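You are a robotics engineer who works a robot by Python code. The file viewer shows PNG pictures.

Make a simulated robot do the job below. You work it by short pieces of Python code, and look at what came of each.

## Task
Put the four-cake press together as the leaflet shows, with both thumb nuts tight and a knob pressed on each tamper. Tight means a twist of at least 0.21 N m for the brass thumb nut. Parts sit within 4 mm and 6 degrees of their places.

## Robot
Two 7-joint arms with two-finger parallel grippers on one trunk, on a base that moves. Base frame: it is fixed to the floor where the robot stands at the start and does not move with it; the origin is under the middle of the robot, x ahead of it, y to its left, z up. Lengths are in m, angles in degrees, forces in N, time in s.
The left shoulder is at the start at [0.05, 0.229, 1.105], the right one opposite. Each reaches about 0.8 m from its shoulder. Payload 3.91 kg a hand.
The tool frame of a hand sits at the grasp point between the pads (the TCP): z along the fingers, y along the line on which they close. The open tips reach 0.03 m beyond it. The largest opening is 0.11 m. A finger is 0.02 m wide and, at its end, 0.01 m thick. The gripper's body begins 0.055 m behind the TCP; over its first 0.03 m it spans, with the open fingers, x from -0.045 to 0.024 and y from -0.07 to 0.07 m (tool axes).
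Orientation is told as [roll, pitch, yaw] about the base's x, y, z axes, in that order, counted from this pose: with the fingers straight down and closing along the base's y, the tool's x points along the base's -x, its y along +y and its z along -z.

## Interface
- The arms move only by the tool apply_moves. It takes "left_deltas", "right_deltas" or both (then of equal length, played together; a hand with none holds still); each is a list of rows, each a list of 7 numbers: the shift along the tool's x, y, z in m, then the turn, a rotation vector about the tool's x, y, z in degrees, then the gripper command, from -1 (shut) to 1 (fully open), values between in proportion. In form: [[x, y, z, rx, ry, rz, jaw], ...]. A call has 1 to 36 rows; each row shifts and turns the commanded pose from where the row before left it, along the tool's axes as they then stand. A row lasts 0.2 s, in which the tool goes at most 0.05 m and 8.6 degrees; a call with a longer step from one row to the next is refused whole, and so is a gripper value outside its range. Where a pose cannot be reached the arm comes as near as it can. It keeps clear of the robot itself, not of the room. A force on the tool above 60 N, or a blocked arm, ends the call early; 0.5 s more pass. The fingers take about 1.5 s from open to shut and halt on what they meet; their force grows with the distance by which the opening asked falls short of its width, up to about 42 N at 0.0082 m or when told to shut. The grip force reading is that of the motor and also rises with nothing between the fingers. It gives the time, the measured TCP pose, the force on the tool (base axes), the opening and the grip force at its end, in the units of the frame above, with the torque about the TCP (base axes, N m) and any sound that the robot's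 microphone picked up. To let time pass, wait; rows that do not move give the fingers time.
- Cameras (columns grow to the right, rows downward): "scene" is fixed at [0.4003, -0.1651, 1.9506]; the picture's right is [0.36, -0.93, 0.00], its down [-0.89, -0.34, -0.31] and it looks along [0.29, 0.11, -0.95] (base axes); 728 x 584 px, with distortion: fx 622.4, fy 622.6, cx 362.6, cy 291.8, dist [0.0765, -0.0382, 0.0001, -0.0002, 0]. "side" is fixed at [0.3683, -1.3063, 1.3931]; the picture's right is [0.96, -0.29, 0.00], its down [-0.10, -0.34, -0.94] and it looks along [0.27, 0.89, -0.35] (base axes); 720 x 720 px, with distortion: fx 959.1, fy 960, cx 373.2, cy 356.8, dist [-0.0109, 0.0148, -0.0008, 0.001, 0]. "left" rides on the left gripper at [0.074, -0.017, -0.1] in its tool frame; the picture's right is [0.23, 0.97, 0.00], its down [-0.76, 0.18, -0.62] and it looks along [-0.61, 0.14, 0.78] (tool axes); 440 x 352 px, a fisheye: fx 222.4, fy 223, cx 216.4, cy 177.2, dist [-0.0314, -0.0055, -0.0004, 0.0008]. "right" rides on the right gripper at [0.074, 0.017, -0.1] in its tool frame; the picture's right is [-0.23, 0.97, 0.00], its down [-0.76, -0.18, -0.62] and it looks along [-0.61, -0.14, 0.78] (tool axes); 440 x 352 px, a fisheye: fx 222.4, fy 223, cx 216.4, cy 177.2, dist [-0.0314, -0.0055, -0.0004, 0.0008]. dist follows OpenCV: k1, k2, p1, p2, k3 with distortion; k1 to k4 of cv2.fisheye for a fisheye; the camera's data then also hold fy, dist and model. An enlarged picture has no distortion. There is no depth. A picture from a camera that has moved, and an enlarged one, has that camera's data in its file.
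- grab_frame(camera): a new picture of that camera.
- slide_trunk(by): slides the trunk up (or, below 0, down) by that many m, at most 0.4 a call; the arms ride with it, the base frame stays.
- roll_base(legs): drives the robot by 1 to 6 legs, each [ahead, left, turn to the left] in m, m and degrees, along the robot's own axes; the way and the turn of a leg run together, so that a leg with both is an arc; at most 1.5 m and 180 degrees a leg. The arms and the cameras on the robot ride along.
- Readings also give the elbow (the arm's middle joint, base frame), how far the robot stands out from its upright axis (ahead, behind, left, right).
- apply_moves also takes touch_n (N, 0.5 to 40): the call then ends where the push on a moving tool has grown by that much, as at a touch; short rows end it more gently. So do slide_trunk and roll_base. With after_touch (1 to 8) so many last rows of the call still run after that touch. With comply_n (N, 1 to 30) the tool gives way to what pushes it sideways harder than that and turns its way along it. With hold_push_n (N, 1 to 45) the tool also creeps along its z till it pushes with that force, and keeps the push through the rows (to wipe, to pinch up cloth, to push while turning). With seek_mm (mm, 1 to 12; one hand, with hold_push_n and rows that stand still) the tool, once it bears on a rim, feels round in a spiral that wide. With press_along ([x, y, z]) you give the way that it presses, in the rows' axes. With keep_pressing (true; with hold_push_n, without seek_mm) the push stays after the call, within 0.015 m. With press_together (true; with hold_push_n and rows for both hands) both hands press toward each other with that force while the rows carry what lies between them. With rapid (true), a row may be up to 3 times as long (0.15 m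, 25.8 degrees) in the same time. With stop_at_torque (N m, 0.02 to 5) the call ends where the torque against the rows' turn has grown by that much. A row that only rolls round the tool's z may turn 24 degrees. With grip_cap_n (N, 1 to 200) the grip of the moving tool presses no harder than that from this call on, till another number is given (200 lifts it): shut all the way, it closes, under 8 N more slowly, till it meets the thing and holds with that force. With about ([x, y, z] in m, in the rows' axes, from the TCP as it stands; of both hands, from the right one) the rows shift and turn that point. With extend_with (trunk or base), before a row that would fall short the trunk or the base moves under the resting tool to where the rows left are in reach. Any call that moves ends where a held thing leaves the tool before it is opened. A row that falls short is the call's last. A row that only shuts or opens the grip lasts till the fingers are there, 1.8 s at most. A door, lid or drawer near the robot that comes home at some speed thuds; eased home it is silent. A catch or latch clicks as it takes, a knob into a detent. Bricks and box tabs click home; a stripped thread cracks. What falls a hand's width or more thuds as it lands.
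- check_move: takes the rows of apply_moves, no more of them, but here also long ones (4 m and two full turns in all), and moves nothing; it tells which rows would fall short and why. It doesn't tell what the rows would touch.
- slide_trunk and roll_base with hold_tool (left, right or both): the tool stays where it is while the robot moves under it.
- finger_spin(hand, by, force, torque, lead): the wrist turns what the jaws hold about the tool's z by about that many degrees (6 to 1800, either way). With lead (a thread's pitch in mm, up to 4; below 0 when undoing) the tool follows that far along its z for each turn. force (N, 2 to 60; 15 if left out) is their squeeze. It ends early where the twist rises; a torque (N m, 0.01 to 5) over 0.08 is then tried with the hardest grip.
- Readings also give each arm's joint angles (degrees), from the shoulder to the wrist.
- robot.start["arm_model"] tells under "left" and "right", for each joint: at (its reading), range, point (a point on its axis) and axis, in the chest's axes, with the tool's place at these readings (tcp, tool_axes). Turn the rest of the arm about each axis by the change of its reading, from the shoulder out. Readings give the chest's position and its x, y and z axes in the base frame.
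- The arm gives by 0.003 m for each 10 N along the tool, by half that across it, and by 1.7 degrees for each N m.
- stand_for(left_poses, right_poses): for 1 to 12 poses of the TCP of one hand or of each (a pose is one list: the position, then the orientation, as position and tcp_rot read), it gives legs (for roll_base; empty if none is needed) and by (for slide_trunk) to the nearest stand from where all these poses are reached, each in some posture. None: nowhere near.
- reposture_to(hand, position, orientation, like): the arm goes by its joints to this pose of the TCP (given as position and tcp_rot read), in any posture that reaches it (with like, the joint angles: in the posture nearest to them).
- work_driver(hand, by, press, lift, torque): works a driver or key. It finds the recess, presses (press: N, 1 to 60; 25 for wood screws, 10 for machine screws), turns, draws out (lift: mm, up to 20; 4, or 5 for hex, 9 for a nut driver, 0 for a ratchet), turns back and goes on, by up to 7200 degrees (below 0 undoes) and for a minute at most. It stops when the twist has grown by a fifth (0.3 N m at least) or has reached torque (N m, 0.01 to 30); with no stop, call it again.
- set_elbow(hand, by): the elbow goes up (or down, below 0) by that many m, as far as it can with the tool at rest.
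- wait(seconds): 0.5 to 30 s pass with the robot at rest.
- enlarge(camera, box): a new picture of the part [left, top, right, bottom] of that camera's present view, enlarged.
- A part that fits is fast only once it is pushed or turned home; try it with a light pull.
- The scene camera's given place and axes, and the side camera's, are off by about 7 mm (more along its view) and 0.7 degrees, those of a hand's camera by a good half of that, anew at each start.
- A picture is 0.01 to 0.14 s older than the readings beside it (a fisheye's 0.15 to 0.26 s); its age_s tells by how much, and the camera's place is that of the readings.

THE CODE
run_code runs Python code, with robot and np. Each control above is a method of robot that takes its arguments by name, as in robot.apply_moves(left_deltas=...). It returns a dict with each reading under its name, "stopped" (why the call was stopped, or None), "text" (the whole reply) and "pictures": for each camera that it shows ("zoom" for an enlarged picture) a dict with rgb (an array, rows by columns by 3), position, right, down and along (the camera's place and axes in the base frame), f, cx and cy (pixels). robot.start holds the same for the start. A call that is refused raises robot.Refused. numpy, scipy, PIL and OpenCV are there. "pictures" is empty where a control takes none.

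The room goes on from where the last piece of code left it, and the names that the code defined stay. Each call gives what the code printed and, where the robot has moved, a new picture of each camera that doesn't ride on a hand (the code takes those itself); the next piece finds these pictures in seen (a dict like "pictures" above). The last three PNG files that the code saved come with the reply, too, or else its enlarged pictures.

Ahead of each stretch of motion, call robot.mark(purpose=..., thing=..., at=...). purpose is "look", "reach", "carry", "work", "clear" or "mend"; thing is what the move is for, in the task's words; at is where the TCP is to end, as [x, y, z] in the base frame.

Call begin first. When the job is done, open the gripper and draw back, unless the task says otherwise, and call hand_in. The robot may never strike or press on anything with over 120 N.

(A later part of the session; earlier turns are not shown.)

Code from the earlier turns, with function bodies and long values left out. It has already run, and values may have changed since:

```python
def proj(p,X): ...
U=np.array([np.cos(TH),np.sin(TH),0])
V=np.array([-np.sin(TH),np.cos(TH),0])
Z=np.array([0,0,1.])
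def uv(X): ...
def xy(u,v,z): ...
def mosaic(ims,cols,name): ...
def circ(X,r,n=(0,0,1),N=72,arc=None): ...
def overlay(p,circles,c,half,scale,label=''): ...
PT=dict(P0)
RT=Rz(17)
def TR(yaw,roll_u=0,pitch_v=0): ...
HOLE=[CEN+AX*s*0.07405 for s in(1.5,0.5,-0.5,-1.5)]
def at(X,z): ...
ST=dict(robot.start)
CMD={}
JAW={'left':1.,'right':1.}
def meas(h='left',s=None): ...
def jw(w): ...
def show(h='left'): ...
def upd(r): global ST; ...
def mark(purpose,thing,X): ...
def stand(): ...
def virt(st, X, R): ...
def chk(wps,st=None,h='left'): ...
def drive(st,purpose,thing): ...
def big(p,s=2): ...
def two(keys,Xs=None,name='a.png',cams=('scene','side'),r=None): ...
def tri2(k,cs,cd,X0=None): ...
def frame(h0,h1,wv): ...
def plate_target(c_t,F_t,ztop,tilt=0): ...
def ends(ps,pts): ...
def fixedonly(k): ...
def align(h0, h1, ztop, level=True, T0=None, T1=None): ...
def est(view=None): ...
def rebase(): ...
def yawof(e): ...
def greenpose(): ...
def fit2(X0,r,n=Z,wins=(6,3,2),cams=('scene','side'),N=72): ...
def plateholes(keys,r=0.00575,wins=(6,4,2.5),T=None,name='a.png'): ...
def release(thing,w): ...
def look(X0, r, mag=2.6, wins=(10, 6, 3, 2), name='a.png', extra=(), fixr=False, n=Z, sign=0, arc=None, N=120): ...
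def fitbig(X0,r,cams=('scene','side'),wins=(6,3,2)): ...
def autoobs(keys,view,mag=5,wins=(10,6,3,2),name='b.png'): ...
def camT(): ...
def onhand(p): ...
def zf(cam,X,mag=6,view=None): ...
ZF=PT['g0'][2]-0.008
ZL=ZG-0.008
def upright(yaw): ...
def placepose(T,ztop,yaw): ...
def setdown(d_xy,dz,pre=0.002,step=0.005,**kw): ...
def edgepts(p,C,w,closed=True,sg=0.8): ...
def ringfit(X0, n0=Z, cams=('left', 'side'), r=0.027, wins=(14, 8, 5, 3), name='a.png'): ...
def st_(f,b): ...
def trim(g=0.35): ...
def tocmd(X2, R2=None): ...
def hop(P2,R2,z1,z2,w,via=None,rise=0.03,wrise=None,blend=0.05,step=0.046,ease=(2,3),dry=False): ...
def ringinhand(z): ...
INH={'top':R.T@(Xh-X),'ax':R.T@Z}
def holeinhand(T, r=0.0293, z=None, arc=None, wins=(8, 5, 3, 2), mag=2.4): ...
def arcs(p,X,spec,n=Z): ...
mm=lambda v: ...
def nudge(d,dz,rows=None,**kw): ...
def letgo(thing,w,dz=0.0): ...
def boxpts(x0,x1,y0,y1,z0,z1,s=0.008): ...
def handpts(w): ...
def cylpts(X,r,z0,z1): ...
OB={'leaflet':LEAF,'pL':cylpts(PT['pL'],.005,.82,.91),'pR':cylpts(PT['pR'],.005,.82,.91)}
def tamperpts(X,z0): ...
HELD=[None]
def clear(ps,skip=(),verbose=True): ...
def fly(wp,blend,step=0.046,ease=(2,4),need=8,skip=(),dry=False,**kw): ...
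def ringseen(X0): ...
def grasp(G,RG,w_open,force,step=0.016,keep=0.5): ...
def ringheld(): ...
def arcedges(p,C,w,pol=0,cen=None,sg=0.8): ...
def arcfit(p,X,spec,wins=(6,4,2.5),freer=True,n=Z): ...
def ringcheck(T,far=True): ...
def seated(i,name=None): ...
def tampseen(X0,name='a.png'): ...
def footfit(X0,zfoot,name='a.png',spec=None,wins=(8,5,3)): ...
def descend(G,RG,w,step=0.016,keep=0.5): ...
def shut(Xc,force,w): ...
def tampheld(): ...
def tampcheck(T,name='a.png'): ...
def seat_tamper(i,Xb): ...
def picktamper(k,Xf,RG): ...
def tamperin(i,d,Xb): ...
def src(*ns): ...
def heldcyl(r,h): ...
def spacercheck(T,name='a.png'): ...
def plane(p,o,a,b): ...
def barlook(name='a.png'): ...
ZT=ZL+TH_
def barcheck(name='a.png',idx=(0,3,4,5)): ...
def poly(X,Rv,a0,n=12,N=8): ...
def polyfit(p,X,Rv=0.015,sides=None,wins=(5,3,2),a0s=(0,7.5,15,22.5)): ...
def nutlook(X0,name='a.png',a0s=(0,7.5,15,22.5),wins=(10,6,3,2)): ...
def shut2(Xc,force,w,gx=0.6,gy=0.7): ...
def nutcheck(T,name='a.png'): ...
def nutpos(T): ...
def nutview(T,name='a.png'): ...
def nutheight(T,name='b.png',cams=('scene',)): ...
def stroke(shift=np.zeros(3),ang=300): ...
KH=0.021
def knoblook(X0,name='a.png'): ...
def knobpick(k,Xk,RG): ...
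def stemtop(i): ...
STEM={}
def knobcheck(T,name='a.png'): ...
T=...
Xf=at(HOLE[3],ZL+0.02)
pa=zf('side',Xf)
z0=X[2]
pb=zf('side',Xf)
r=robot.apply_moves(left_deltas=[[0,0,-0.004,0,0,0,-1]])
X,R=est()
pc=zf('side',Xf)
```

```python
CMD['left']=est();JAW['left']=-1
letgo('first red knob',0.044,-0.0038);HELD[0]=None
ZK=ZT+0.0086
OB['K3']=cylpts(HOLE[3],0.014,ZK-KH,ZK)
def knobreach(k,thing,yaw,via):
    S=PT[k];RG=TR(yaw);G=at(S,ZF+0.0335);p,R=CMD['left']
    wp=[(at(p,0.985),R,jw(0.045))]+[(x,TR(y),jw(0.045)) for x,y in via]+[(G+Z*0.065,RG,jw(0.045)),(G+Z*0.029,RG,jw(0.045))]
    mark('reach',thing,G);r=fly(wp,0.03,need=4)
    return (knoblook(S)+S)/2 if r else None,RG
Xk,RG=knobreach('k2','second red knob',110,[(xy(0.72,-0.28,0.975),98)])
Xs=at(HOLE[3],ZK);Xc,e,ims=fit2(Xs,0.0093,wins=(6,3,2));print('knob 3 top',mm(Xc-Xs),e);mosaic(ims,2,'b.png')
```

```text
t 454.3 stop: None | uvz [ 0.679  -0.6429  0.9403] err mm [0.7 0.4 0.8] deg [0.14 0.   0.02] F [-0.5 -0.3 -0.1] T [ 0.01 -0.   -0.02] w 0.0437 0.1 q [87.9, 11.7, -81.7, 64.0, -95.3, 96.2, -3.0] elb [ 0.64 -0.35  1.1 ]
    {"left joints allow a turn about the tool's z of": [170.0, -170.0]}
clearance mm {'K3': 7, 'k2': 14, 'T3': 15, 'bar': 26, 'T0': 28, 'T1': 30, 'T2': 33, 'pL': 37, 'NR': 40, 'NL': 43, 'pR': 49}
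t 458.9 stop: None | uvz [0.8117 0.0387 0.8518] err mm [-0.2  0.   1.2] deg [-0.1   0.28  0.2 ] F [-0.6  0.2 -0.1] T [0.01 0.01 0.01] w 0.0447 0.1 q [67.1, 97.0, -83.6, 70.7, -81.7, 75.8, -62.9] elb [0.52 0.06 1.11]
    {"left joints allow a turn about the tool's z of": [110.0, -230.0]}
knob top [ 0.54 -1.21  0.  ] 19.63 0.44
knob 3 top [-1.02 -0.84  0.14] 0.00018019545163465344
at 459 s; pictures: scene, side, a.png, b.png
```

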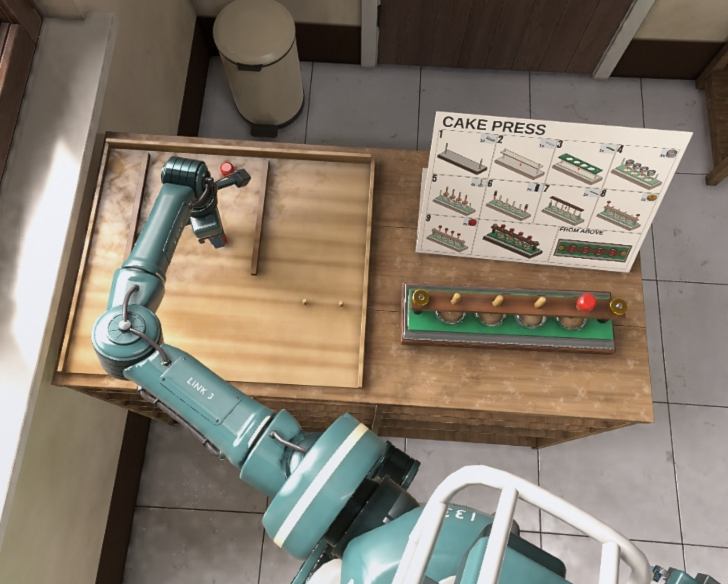

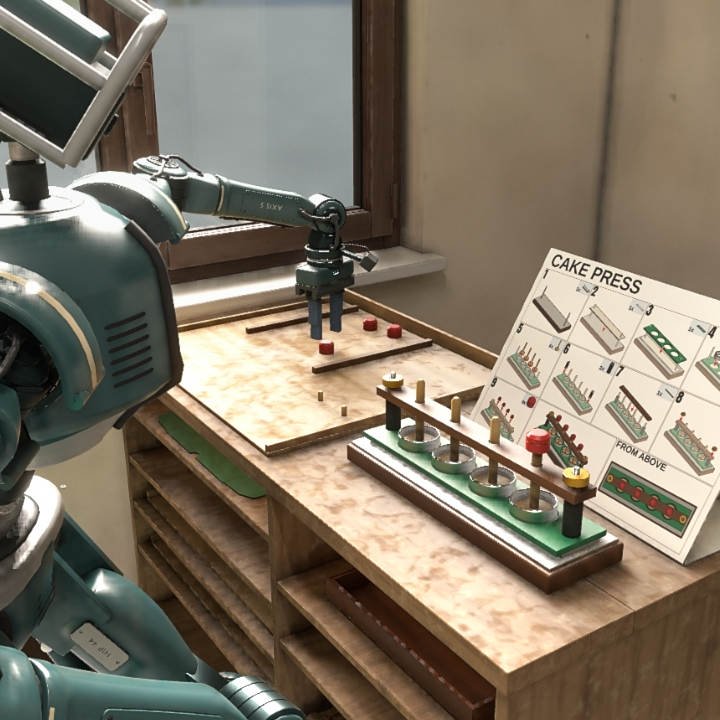

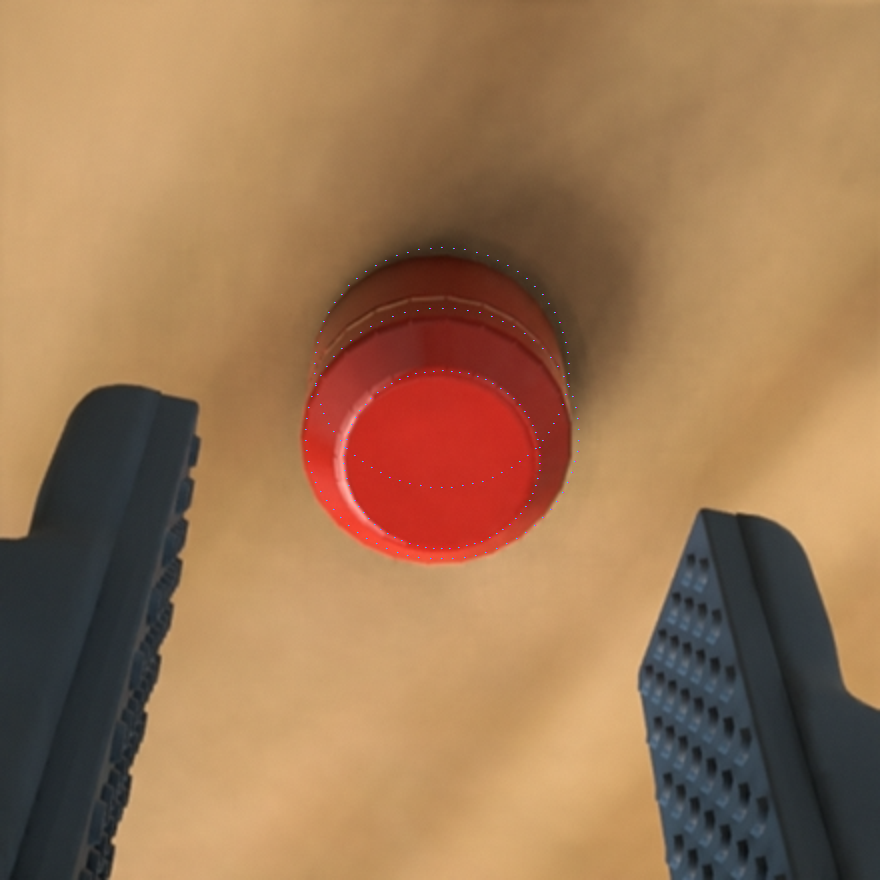

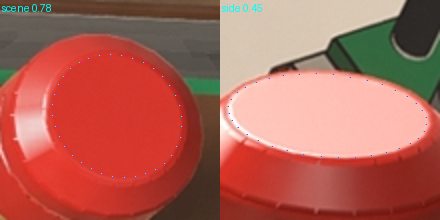

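```python
def knobcarry(i,thing,via):
    T=at(STEM[i],ZT);INH['top'][1]=0.5*INH['top'][1];P,RP=placepose(T,ZT+KH+0.007,91);p,R=CMD['left']
    mark('carry',thing,P-Z*0.0195)
    wp=[(at(p,0.865),R,-1)]+[(x,TR(y),-1) for x,y in via]+[(at(P,0.98),RP,-1),(P,RP,-1)]
    r=fly(wp,0.025,need=3)
    return T,(knobcheck(T) if r else None)
if knobpick('k2',Xk,RG):
    T,o=knobcarry(2,'second red knob',[(xy(0.72,-0.24,0.98),97)])
```

```text
t 460.0 stop: None | uvz [0.8103 0.0394 0.8238] err mm [-1.9  1.7  2.6] deg [-0.07 -0.09  0.28] F [-0.8  0.  -1. ] T [-0.03 -0.   -0.01] w 0.0383 0.0 q [64.6, 95.9, -86.5, 70.2, -79.8, 70.2, -63.0] elb [0.52 0.05 1.11]
    {"left joints allow a turn about the tool's z of": [100.0, -230.0]}
knob top [0.34 0.79 0.  ] 19.77 0.61
centre in tool [ 0.3  -1.37  0.01] tips 5.7
t 460.6 stop: None | uvz [0.813  0.0371 0.8238] err mm [-0.2 -0.8  2.6] deg [-0.07 -0.09  0.28] F [-0.1  0.2 -0.1] T [ 0.01 -0.02 -0.03] w 0.0262 41.8 q [64.6, 95.6, -86.4, 69.9, -79.8, 70.4, -63.1] elb [0.53 0.05 1.11]
    {"left joints allow a turn about the tool's z of": [100.0, -230.0]}
knob top [ 0.18 -1.15  0.  ] 19.79 0.55
[-0.0003 -0.0002  0.0147] [ 0.0023 -0.0035 -1.    ]
clearance mm {'T2': 10, 'T1': 24, 'T0': 24, 'pL': 36, 'bar': 39, 'NL': 41, 'K3': 45}
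t 464.8 stop: None | uvz [ 0.6774 -0.5663  0.9627] err mm [-2.1  2.2 -0.4] deg [0.13 0.01 0.4 ] F [-0.9 -0.6  0. ] T [ 0.01  0.02 -0.01] w 0.0262 42.1 q [88.2, 26.5, -79.1, 84.2, -92.9, 99.8, 2.7] elb [ 0.66 -0.27  1.1 ]
    {"left joints allow a turn about the tool's z of": [170.0, -170.0]}
model bottom [-1.9   0.94  6.78]
side: top [-1.15  0.66 27.78] across -1.29 along -0.28 | model across -2.04 along -0.58 0.28
at 465 s; pictures: scene, side, b.png, a.png
```

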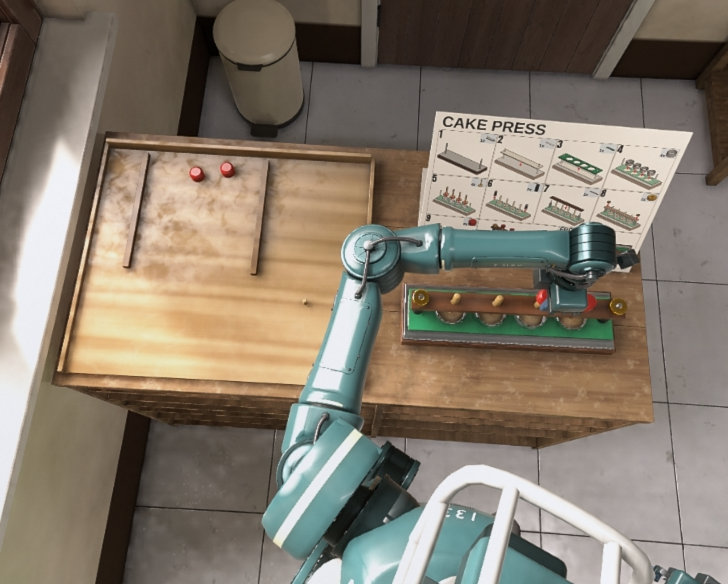

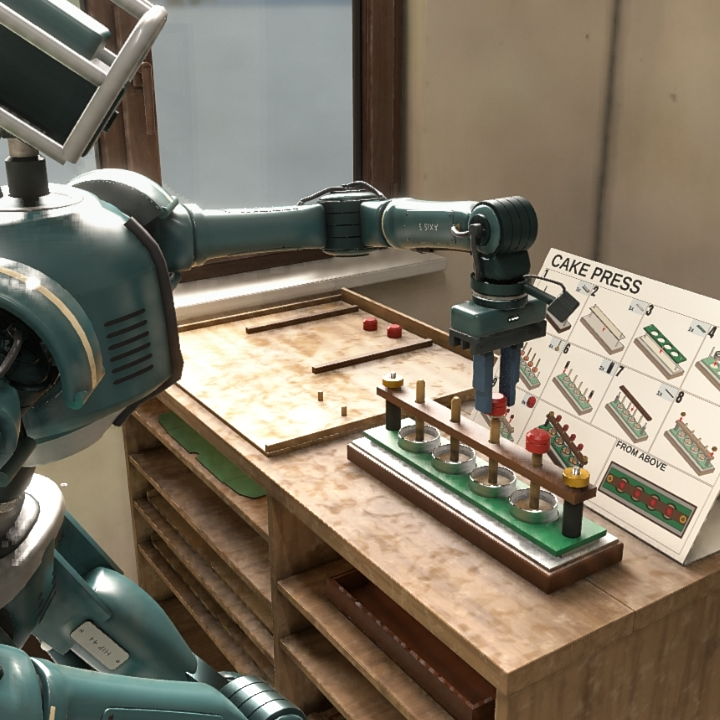

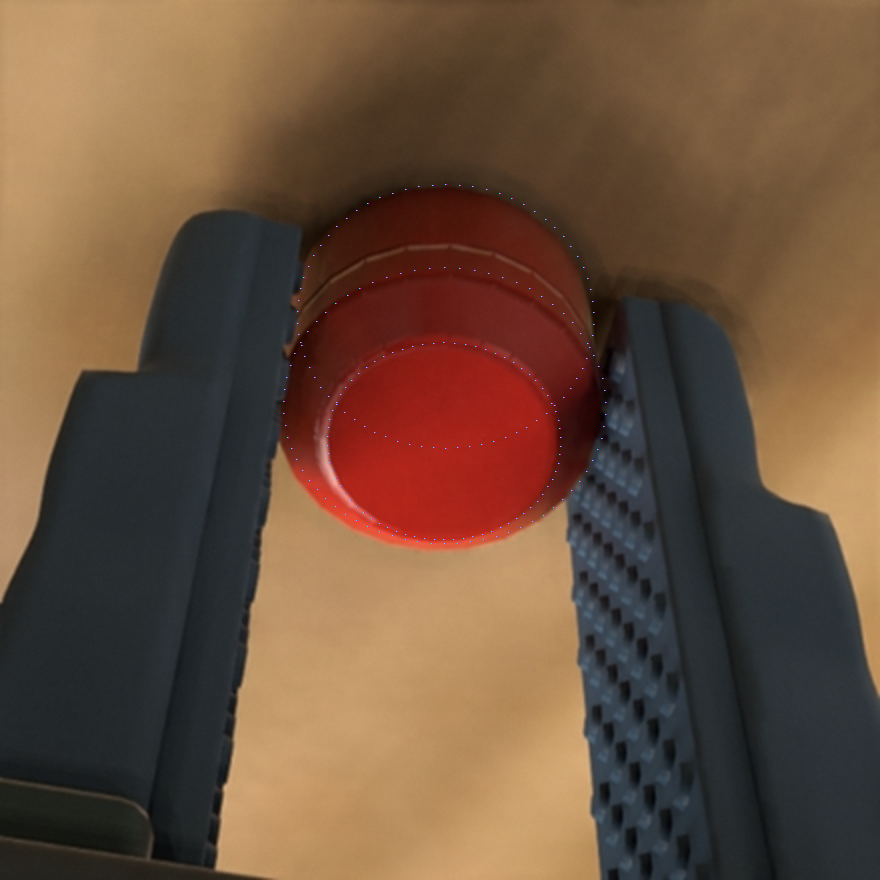

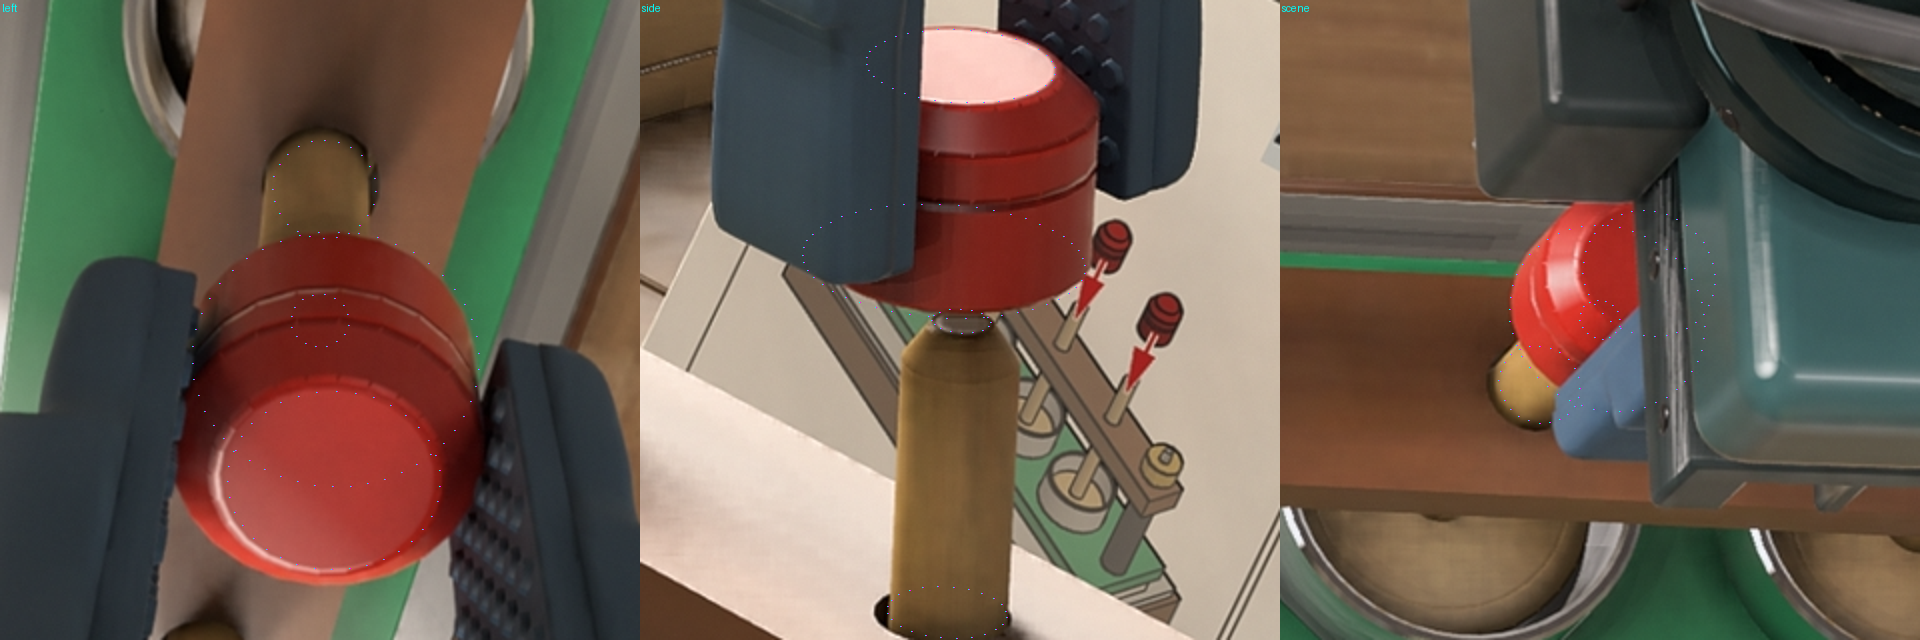

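```python
def knobpress(thing,d,gap,T):
    mark('work',thing,est()[0]-Z*(gap+0.0125))
    r=nudge(d,-(gap+0.0125+0.009),rows=[(1,0.12),(1,0.3),(1,0.5),(1,0.65),(1,0.78),(1,0.9),(1,1)],touch_n=10)
    o=knobcheck(T);print('heard',r.get('heard'));return r,o
r,o=knobpress('second red knob',xy(0.0007,0.0002,0),o['bot'][2]-ZT,T)
```

```text
t 466.8 stop: stopped in row 7 (left hand): the force on the tool changed by as much as was asked; the commanded pose now lies on the row's line, as far along as the tool got | uvz [ 0.681  -0.5677  0.9431] err mm [0. 0. 0.] deg [0. 0. 0.] F [-1.7 -0.7  0.4] T [-0.    0.09 -0.04] w 0.0262 41.9 q [86.4, 26.7, -80.0, 84.0, -94.2, 98.0, 2.2] elb [ 0.66 -0.27  1.09]
    {"left joints allow a turn about the tool's z of": [170.0, -170.0], 'heard': 'snap', 'stopped in row 7 (left hand)': "the force on the tool changed by as much as was asked; the commanded pose now lies on the row's line, as far along as the tool got"}
model bottom [  0.21   0.66 -12.54]
side: top [1.67 1.14 8.46] across 0.48 along 1.96 | model across -0.29 along 0.64 0.3
heard snap
at 467 s; pictures: scene, side, a.png
```

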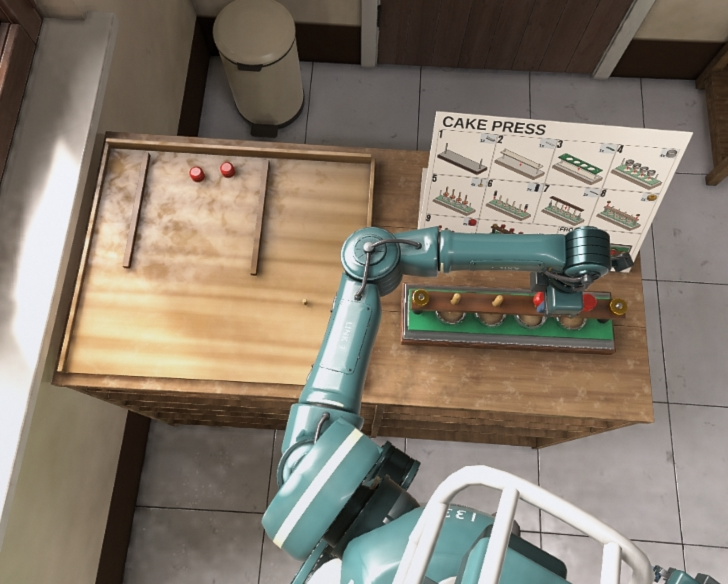

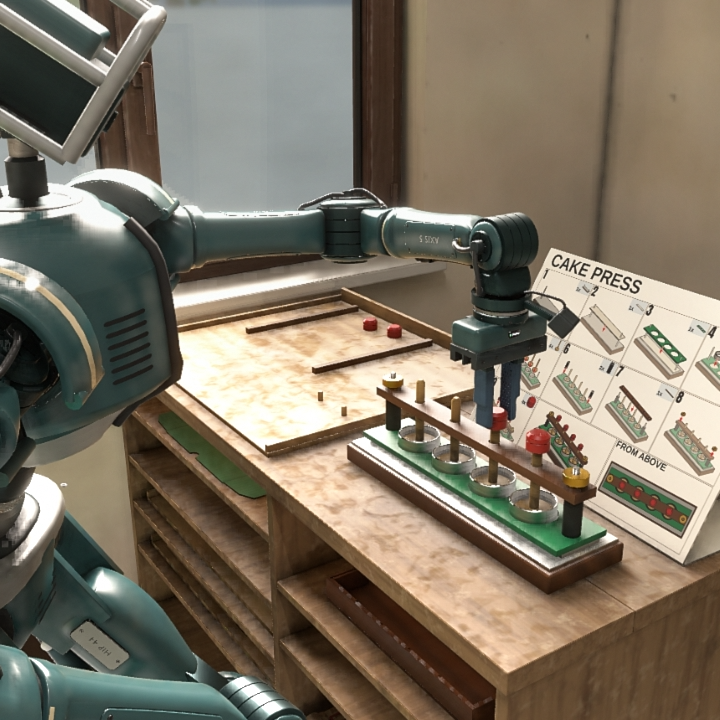

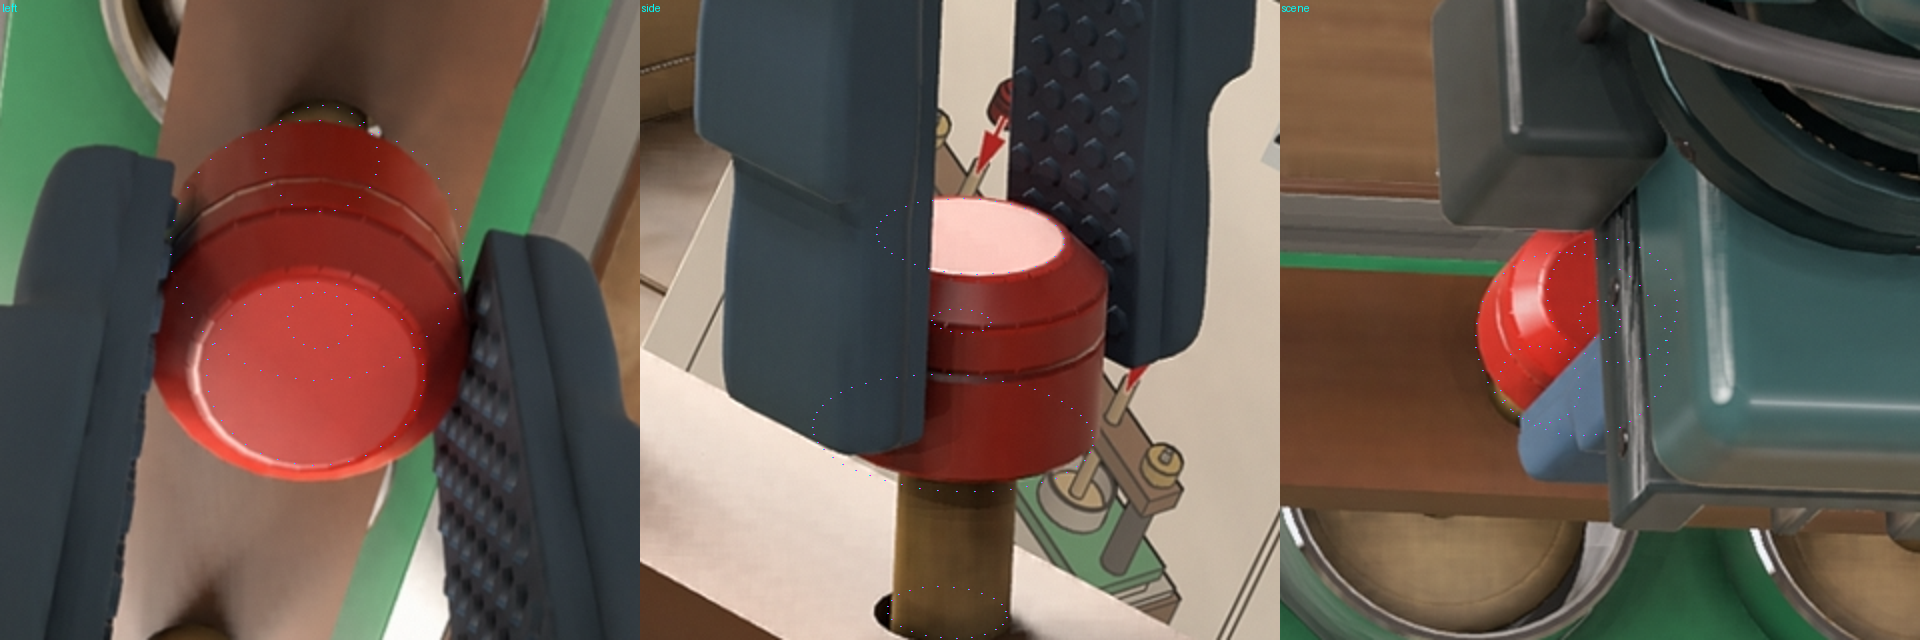

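```python
CMD['left']=est();JAW['left']=-1
print(stand())
def seq(k,i,yaw):
    G=at(PT[k],ZF+0.0335);Hh_=at(HOLE[i],0.98)
    return [(at(G,0.93)-V*0.15-U*0.1,TR(yaw-10)),(G+Z*0.06,TR(yaw)),(G-Z*0.002,TR(yaw)),(G+Z*0.06,TR(yaw)),(xy(0.74,-0.2,0.98),TR(100)),(Hh_,TR(91)),(Hh_-Z*0.045,TR(91)),(Hh_,TR(91))]
for st in [None,(0.19,-0.31,-45),(0.19,-0.29,-45),(0.188,-0.272,-47.5),(0.19,-0.25,-47.5),(0.19,-0.25,-52),(0.19,-0.22,-50)]:
    print(st)
    for k,i in(('k4',1),('k3',0)):
        print('   ',k,chk(seq(k,i,150),st)[:260])
```

```text
(np.float64(0.18900044854629586), np.float64(-0.37232731628138566), np.float64(-34.188245623129234), np.float64(1.1078))
None
    k4 left hand would fall short: row 2, 3, 4 (row 2: joint 4 at its end (1 is at the shoulder); short by 0.056 m and 2.0 degrees; another posture of the arm reaches the last pose; with extend_with the robot looks for a place from which the rows are in reach)
    k3 left hand would fall short: row 2, 3, 4, 5 (row 2: the arm is stretched; short by 0.072 m and 3.0 degrees; another posture of the arm reaches the last pose; with extend_with the robot looks for a place from which the rows are in reach)
(0.19, -0.31, -45)
    k4 left hand would fall short: row 2, 3, 4 (row 2: the arm is stretched; short by 0.013 m and 1.0 degrees; another posture of the arm reaches the last pose; with extend_with the robot looks for a place from which the rows are in reach)
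    k3 left hand would fall short: row 2, 3, 4 (row 2: the arm is stretched; short by 0.024 m and 1.0 degrees; another posture of the arm reaches the last pose; with extend_with the robot looks for a place from which the rows are in reach)
(0.19, -0.29, -45)
    k4 left hand would fall short: row 2, 3, 4 (row 2: the arm is stretched; short by 0.004 m and 0.0 degrees; another posture of the arm reaches the last pose; with extend_with the robot looks for a place from which the rows are in reach)
    k3 left hand would fall short: row 2, 3, 4 (row 2: the arm is stretched; short by 0.013 m and 1.0 degrees; another posture of the arm reaches the last pose; with extend_with the robot looks for a place from which the rows are in reach)
(0.188, -0.272, -47.5)
    k4 every row is in reach
    k3 left hand would fall short: row 2, 3, 4 (row 2: the arm is stretched; short by 0.005 m and 0.0 degrees; another posture of the arm reaches the last pose; with extend_with the robot looks for a place from which the rows are in reach)
(0.19, -0.25, -47.5)
    k4 every row is in reach
    k3 every row is in reach
(0.19, -0.25, -52)
    k4 every row is in reach
    k3 every row is in reach
(0.19, -0.22, -50)
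    k4 every row is in reach
    k3 every row is in reach
at 467 s; pictures: scene, side
```

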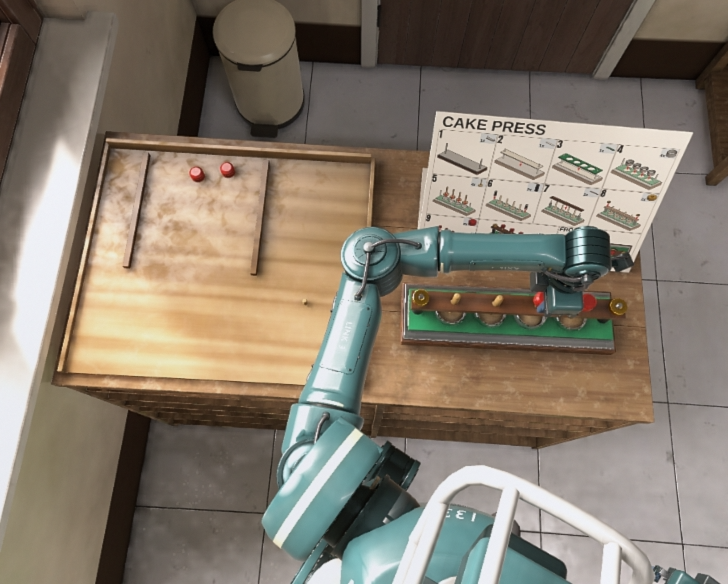

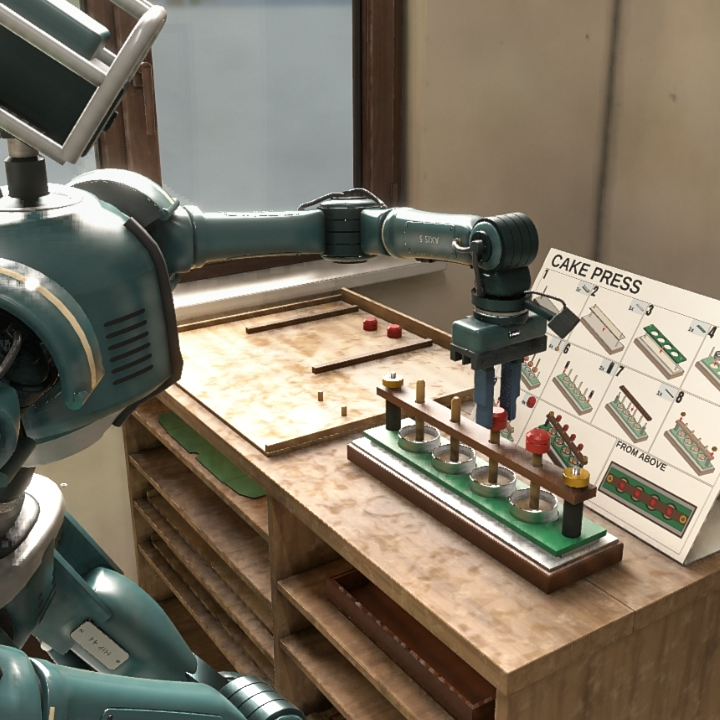

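```python
letgo('second red knob',0.044);HELD[0]=None
OB['K2']=cylpts(HOLE[2],0.014,ZK-KH,ZK)
OB['backwall']=xy(1.0,0,0.8)+boxpts(0,0.008,-0.26,0.29,-0.012,0.013,0.005)@RT.T
stE=(0.188,-0.225,-50)
for k,i in(('k4',1),('k3',0)): print(k,chk(seq(k,i,165),stE)[:200])
S=PT['k4'];RG=TR(165);G=at(S,ZF+0.0335)
Pv,Rv=virt(stE,at(G,0.895)-U*0.01,RG);print(uv(Pv))
p,R=CMD['left']
mark('reach','third red knob',G)
wp=[(at(p,0.985),R,jw(0.045)),(xy(0.72,-0.26,0.975),TR(125),jw(0.045)),(Pv,Rv,jw(0.045))]
r=fly(wp,0.03,need=4,ease=(2,2))
if r:
    drive(stE,'reach','third red knob');CMD['left']=est();print(mm(CMD['left'][0]-G))
    Xk=knoblook(S)
```

```text
t 467.6 stop: None | uvz [ 0.6794 -0.5677  0.9428] err mm [-0.4  0.2 -0.8] deg [ 0.11  0.02 -0.02] F [-0.2  0.1 -0.4] T [-0.02 -0.02  0.01] w 0.0437 0.0 q [86.3, 26.7, -80.0, 84.0, -94.3, 97.9, 2.2] elb [ 0.66 -0.27  1.09]
    {'left_mean force': [-0.36, -0.32, 0.66], 'right_mean force': [-0.13, 0.22, 0.41], "left joints allow a turn about the tool's z of": [170.0, -170.0]}
k4 every row is in reach
k3 every row is in reach
[0.8536 0.0916 0.8983]
clearance mm {'K2': 8, 'T2': 16, 'T0': 29, 'bar': 30, 'T1': 32, 'pL': 38, 'NL': 44}
t 472.1 stop: None | uvz [0.8576 0.0914 0.8975] err mm [ 4.  -0.3 -0.8] deg [-0.1  -0.   -0.21] F [-0.6  1.2 -0.2] T [ 0.03 -0.01 -0.01] w 0.0449 0.1 q [70.2, 86.3, -72.5, 42.9, -89.1, 87.6, -8.8] elb [0.57 0.02 1.1 ]
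    {"left joints allow a turn about the tool's z of": [160.0, -180.0]}
(np.float64(0.19039446437362004), np.float64(-0.2271932171872266), np.float64(-50.10842060136844), np.float64(1.109)) [0.2506, -0.1617, -33.0]
t 473.9 stop: None | uvz [0.96   0.0358 0.8964] err mm [0. 0. 0.] deg [0. 0. 0.] F [-0.3  0.4 -0.5] T [0.01 0.01 0.  ] w 0.0449 0.0 q [70.1, 86.3, -72.5, 42.8, -89.0, 87.5, -8.9] elb [0.66 0.05 1.1 ]
[-4.13 -4.56 75.86]
knob top [-0.74  0.93  0.  ] 20.04 0.38
at 474 s; pictures: scene, side, a.png
```

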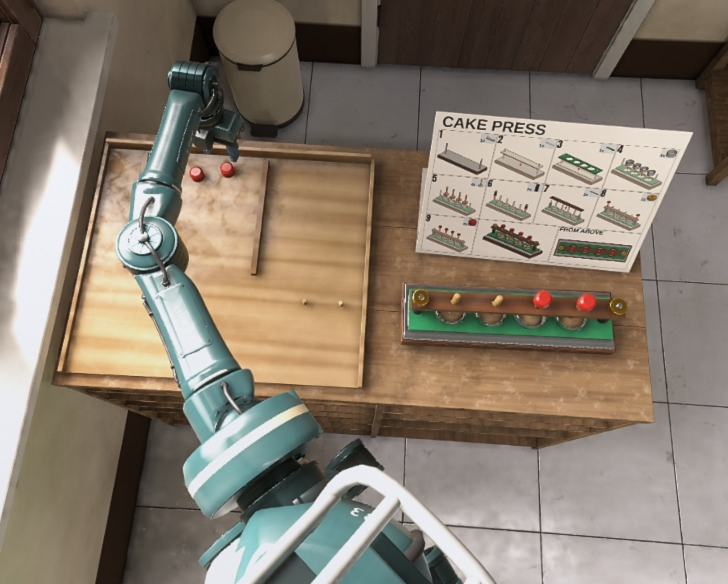

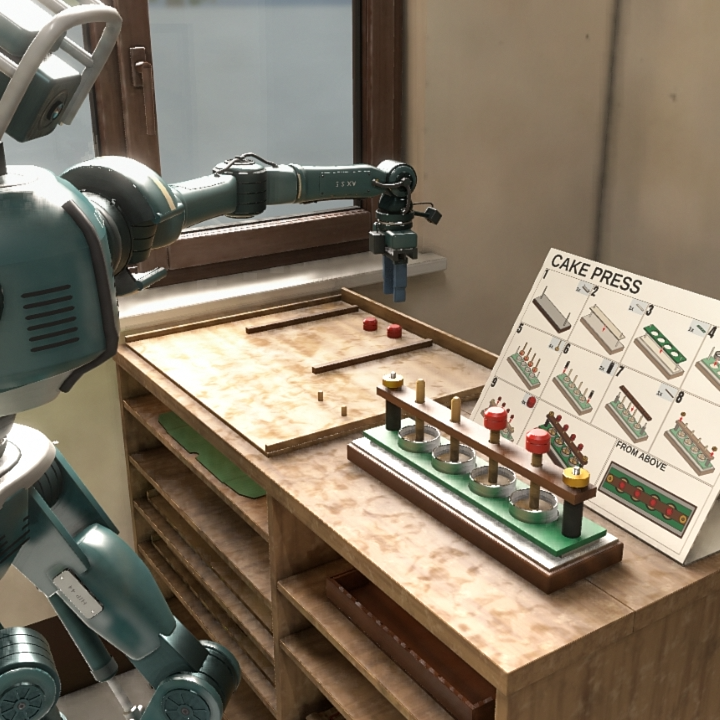

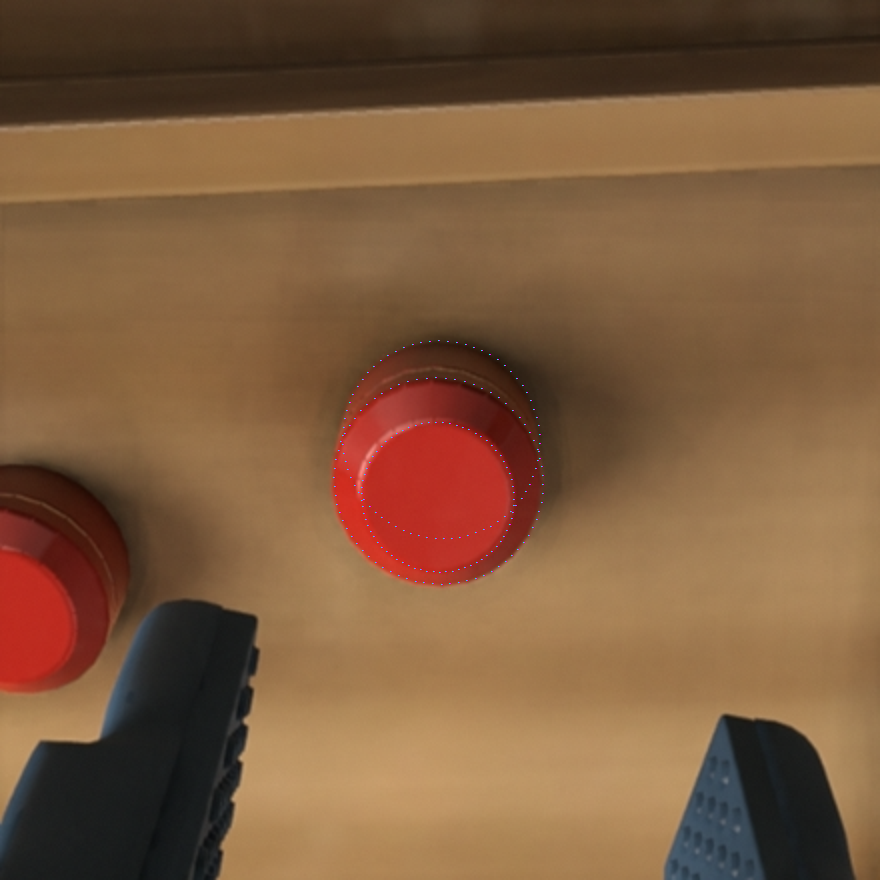

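```python
p,R=CMD['left'];CMD['left']=(p-0.5*xy(0.0038,-0.0014,-0.0008),R)
for i in(0,1): STEM[i],ims=stemtop(i)
Xs=at(HOLE[2],ZK);Xc,e,ims=fit2(Xs,0.0093,wins=(6,3,2));print('knob 2 top',mm(Xc-Xs),e)
def knobpick(k,Xk,RG,step=0.016,keep=0.5):
    G=at(Xk,ZF+0.034)
    descend(G,RG,0.039,keep=keep,step=step)
    Xk=knoblook(at(G,PT[k][2]),name=None)
    X,R=est()
    if np.linalg.norm(at(Xk-X,0))>0.004 or ST['left_wrist_force'][2]>3: print('CHECK');return False
    shut2(Xk,200,0.031)
    Xk=knoblook(Xk,name='b.png')
    X,R=est();INH['top']=R.T@(Xk-X);INH['ax']=R.T@Z;print(INH['top'],INH['ax'])
    ok=0.024<ST['left_grip_width']<0.029 and np.abs(INH['top'][:2]).max()<0.003
    if ok: OB.pop(k,None);HELD[0]=heldcyl(0.014,KH)
    return ok
if knobpick('k4',(Xk+S)/2,RG,step=0.024,keep=0.0):
    T,o=knobcarry(1,'third red knob',[(xy(0.75,-0.19,0.98),115)])
```

```text
stem 0 [-0.09 -1.65 -0.08] 0.1
stem 1 [-0.14 -1.31 -0.05] 0.07
knob 2 top [ 0.28 -0.64  0.54] 6.28515626186415e-05
t 475.3 stop: None | uvz [0.9631 0.0402 0.8217] err mm [-0.1 -0.6 -0.4] deg [-0.17  0.15 -0.4 ] F [-0.4  0.4  0.6] T [0.   0.01 0.04] w 0.0395 0.1 q [59.1, 80.9, -76.1, 34.3, -78.6, 76.9, -13.8] elb [0.67 0.03 1.08]
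    {"left joints allow a turn about the tool's z of": [150.0, -180.0]}
knob top [ 0.84 -1.55  0.  ] 19.73 0.27
centre in tool [ 1.41  0.28 -0.  ] tips 4.2
t 476.4 stop: None | uvz [0.9646 0.0395 0.8218] err mm [ 0.6 -0.9 -0.3] deg [-0.07  0.12  0.2 ] F [-0.  -0.4  0.4] T [-0.02  0.01  0.05] w 0.0271 42.1 q [59.6, 79.9, -75.9, 32.7, -79.1, 77.3, -13.8] elb [0.67 0.02 1.07]
    {"left joints allow a turn about the tool's z of": [150.0, -180.0]}
knob top [-2.02  1.31  0.  ] 19.91 0.33
[-0.0031 -0.0006  0.0132] [-0.0022  0.0023 -1.    ]
at 476 s; pictures: scene, side, b.png
```

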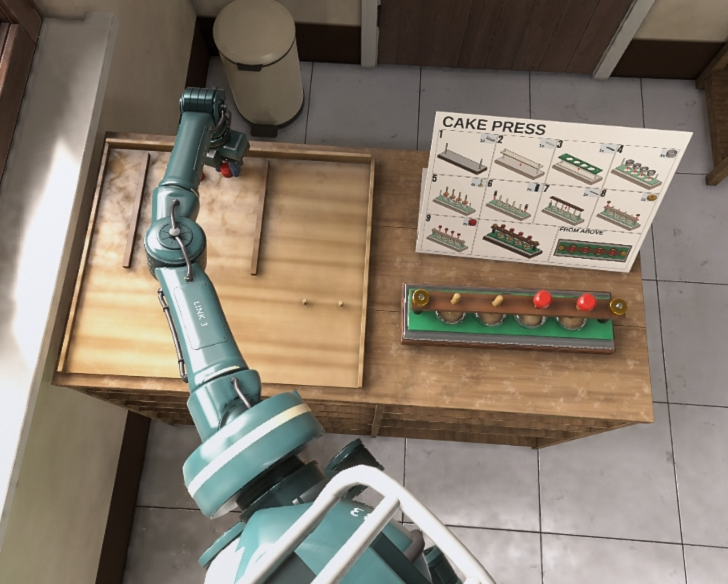

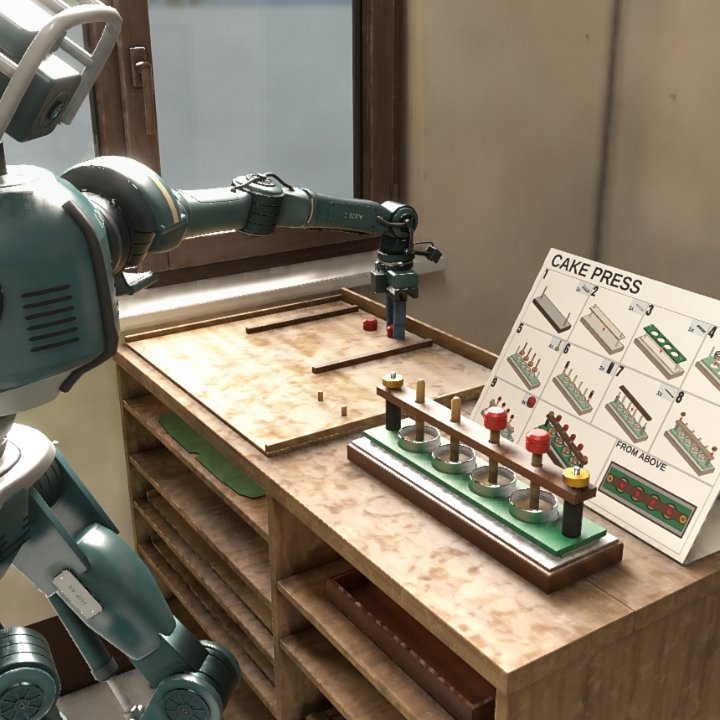

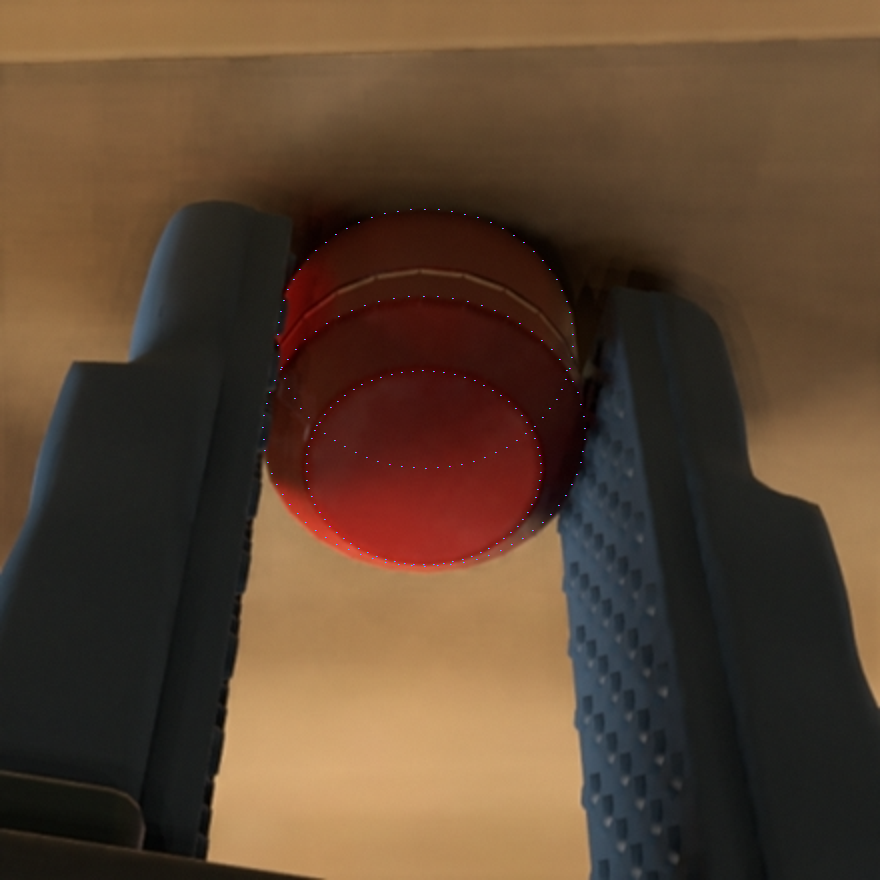

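```python
OB.pop('k4',None);HELD[0]=heldcyl(0.014,KH)
T,o=knobcarry(1,'third red knob',[(xy(0.75,-0.19,0.98),115)])
```

```text
clearance mm {'T1': 10, 'backwall': 19, 'k3': 21, 'T0': 26, 'pL': 38, 'bar': 39, 'NL': 43, 'K2': 45}
t 480.6 stop: None | uvz [ 0.6779 -0.4978  0.9595] err mm [-0.5  0.1 -2.2] deg [ 0.07 -0.03 -0.1 ] F [-1.   0.3  0.7] T [-0.05 -0.03 -0.02] w 0.0271 42.0 q [84.9, 37.6, -75.2, 85.9, -94.9, 101.5, 8.3] elb [ 0.7  -0.21  1.09]
    {"left joints allow a turn about the tool's z of": [180.0, -160.0]}
model bottom [-0.38 -0.06  4.23]
side: top [ 1.71  1.2  25.23] across 0.55 along 2.01 | model across -0.25 along -0.29 0.42
at 481 s; pictures: scene, side, a.png
```

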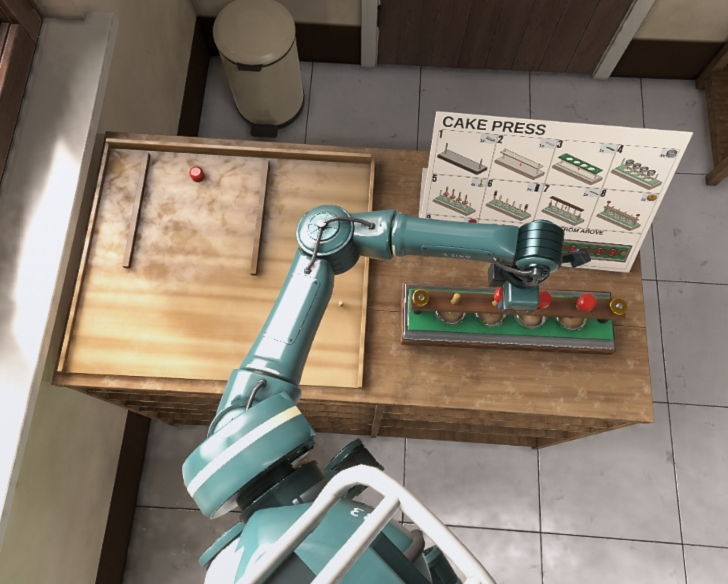

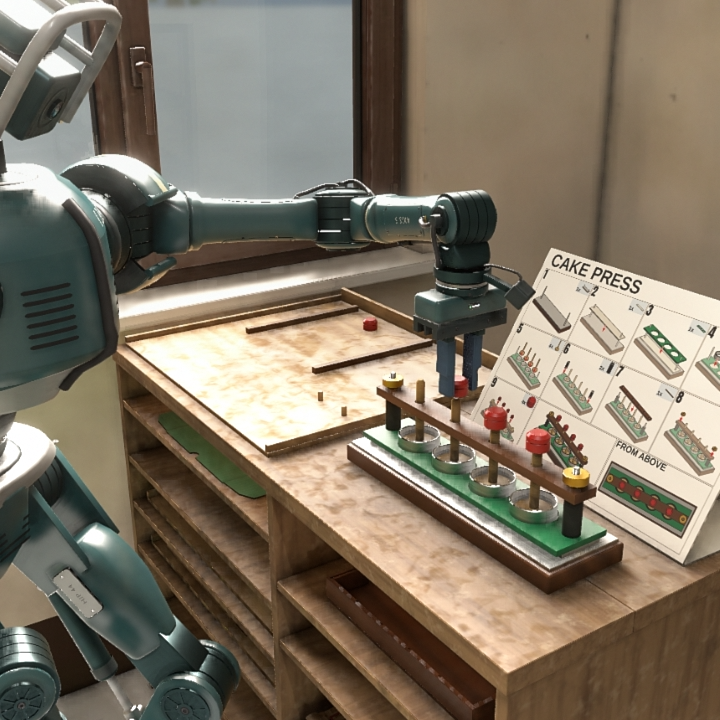

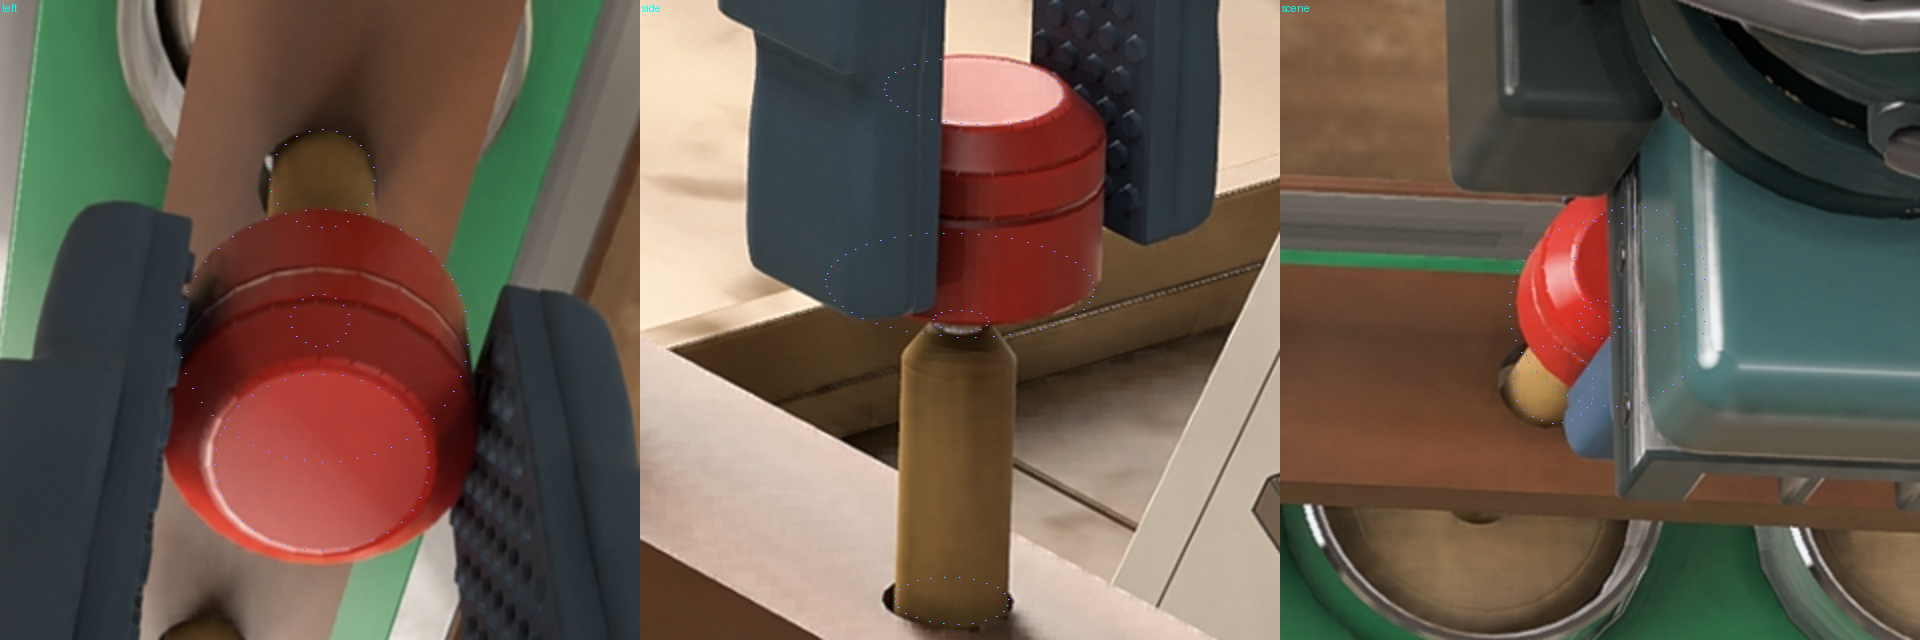

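```python
r,o=knobpress('third red knob',xy(0,0.0009,0),o['bot'][2]-ZT+0.001,T)
```

```text
t 482.6 stop: stopped in row 7 (left hand): the force on the tool changed by as much as was asked; the commanded pose now lies on the row's line, as far along as the tool got | uvz [ 0.6792 -0.4983  0.9414] err mm [0. 0. 0.] deg [0. 0. 0.] F [0.8 2.9 2.1] T [0.06 0.05 0.  ] w 0.0271 41.8 q [83.2, 37.8, -75.9, 86.0, -96.0, 99.9, 8.2] elb [ 0.7  -0.2   1.08]
    {"left joints allow a turn about the tool's z of": [180.0, -160.0], 'heard': 'snap', 'stopped in row 7 (left hand)': "the force on the tool changed by as much as was asked; the commanded pose now lies on the row's line, as far along as the tool got"}
model bottom [  0.58  -0.01 -13.34]
side: top [1.89 1.71 7.66] across 0.37 along 2.52 | model across 0.45 along 0.36 0.51
heard snap
at 483 s; pictures: scene, side, a.png
```

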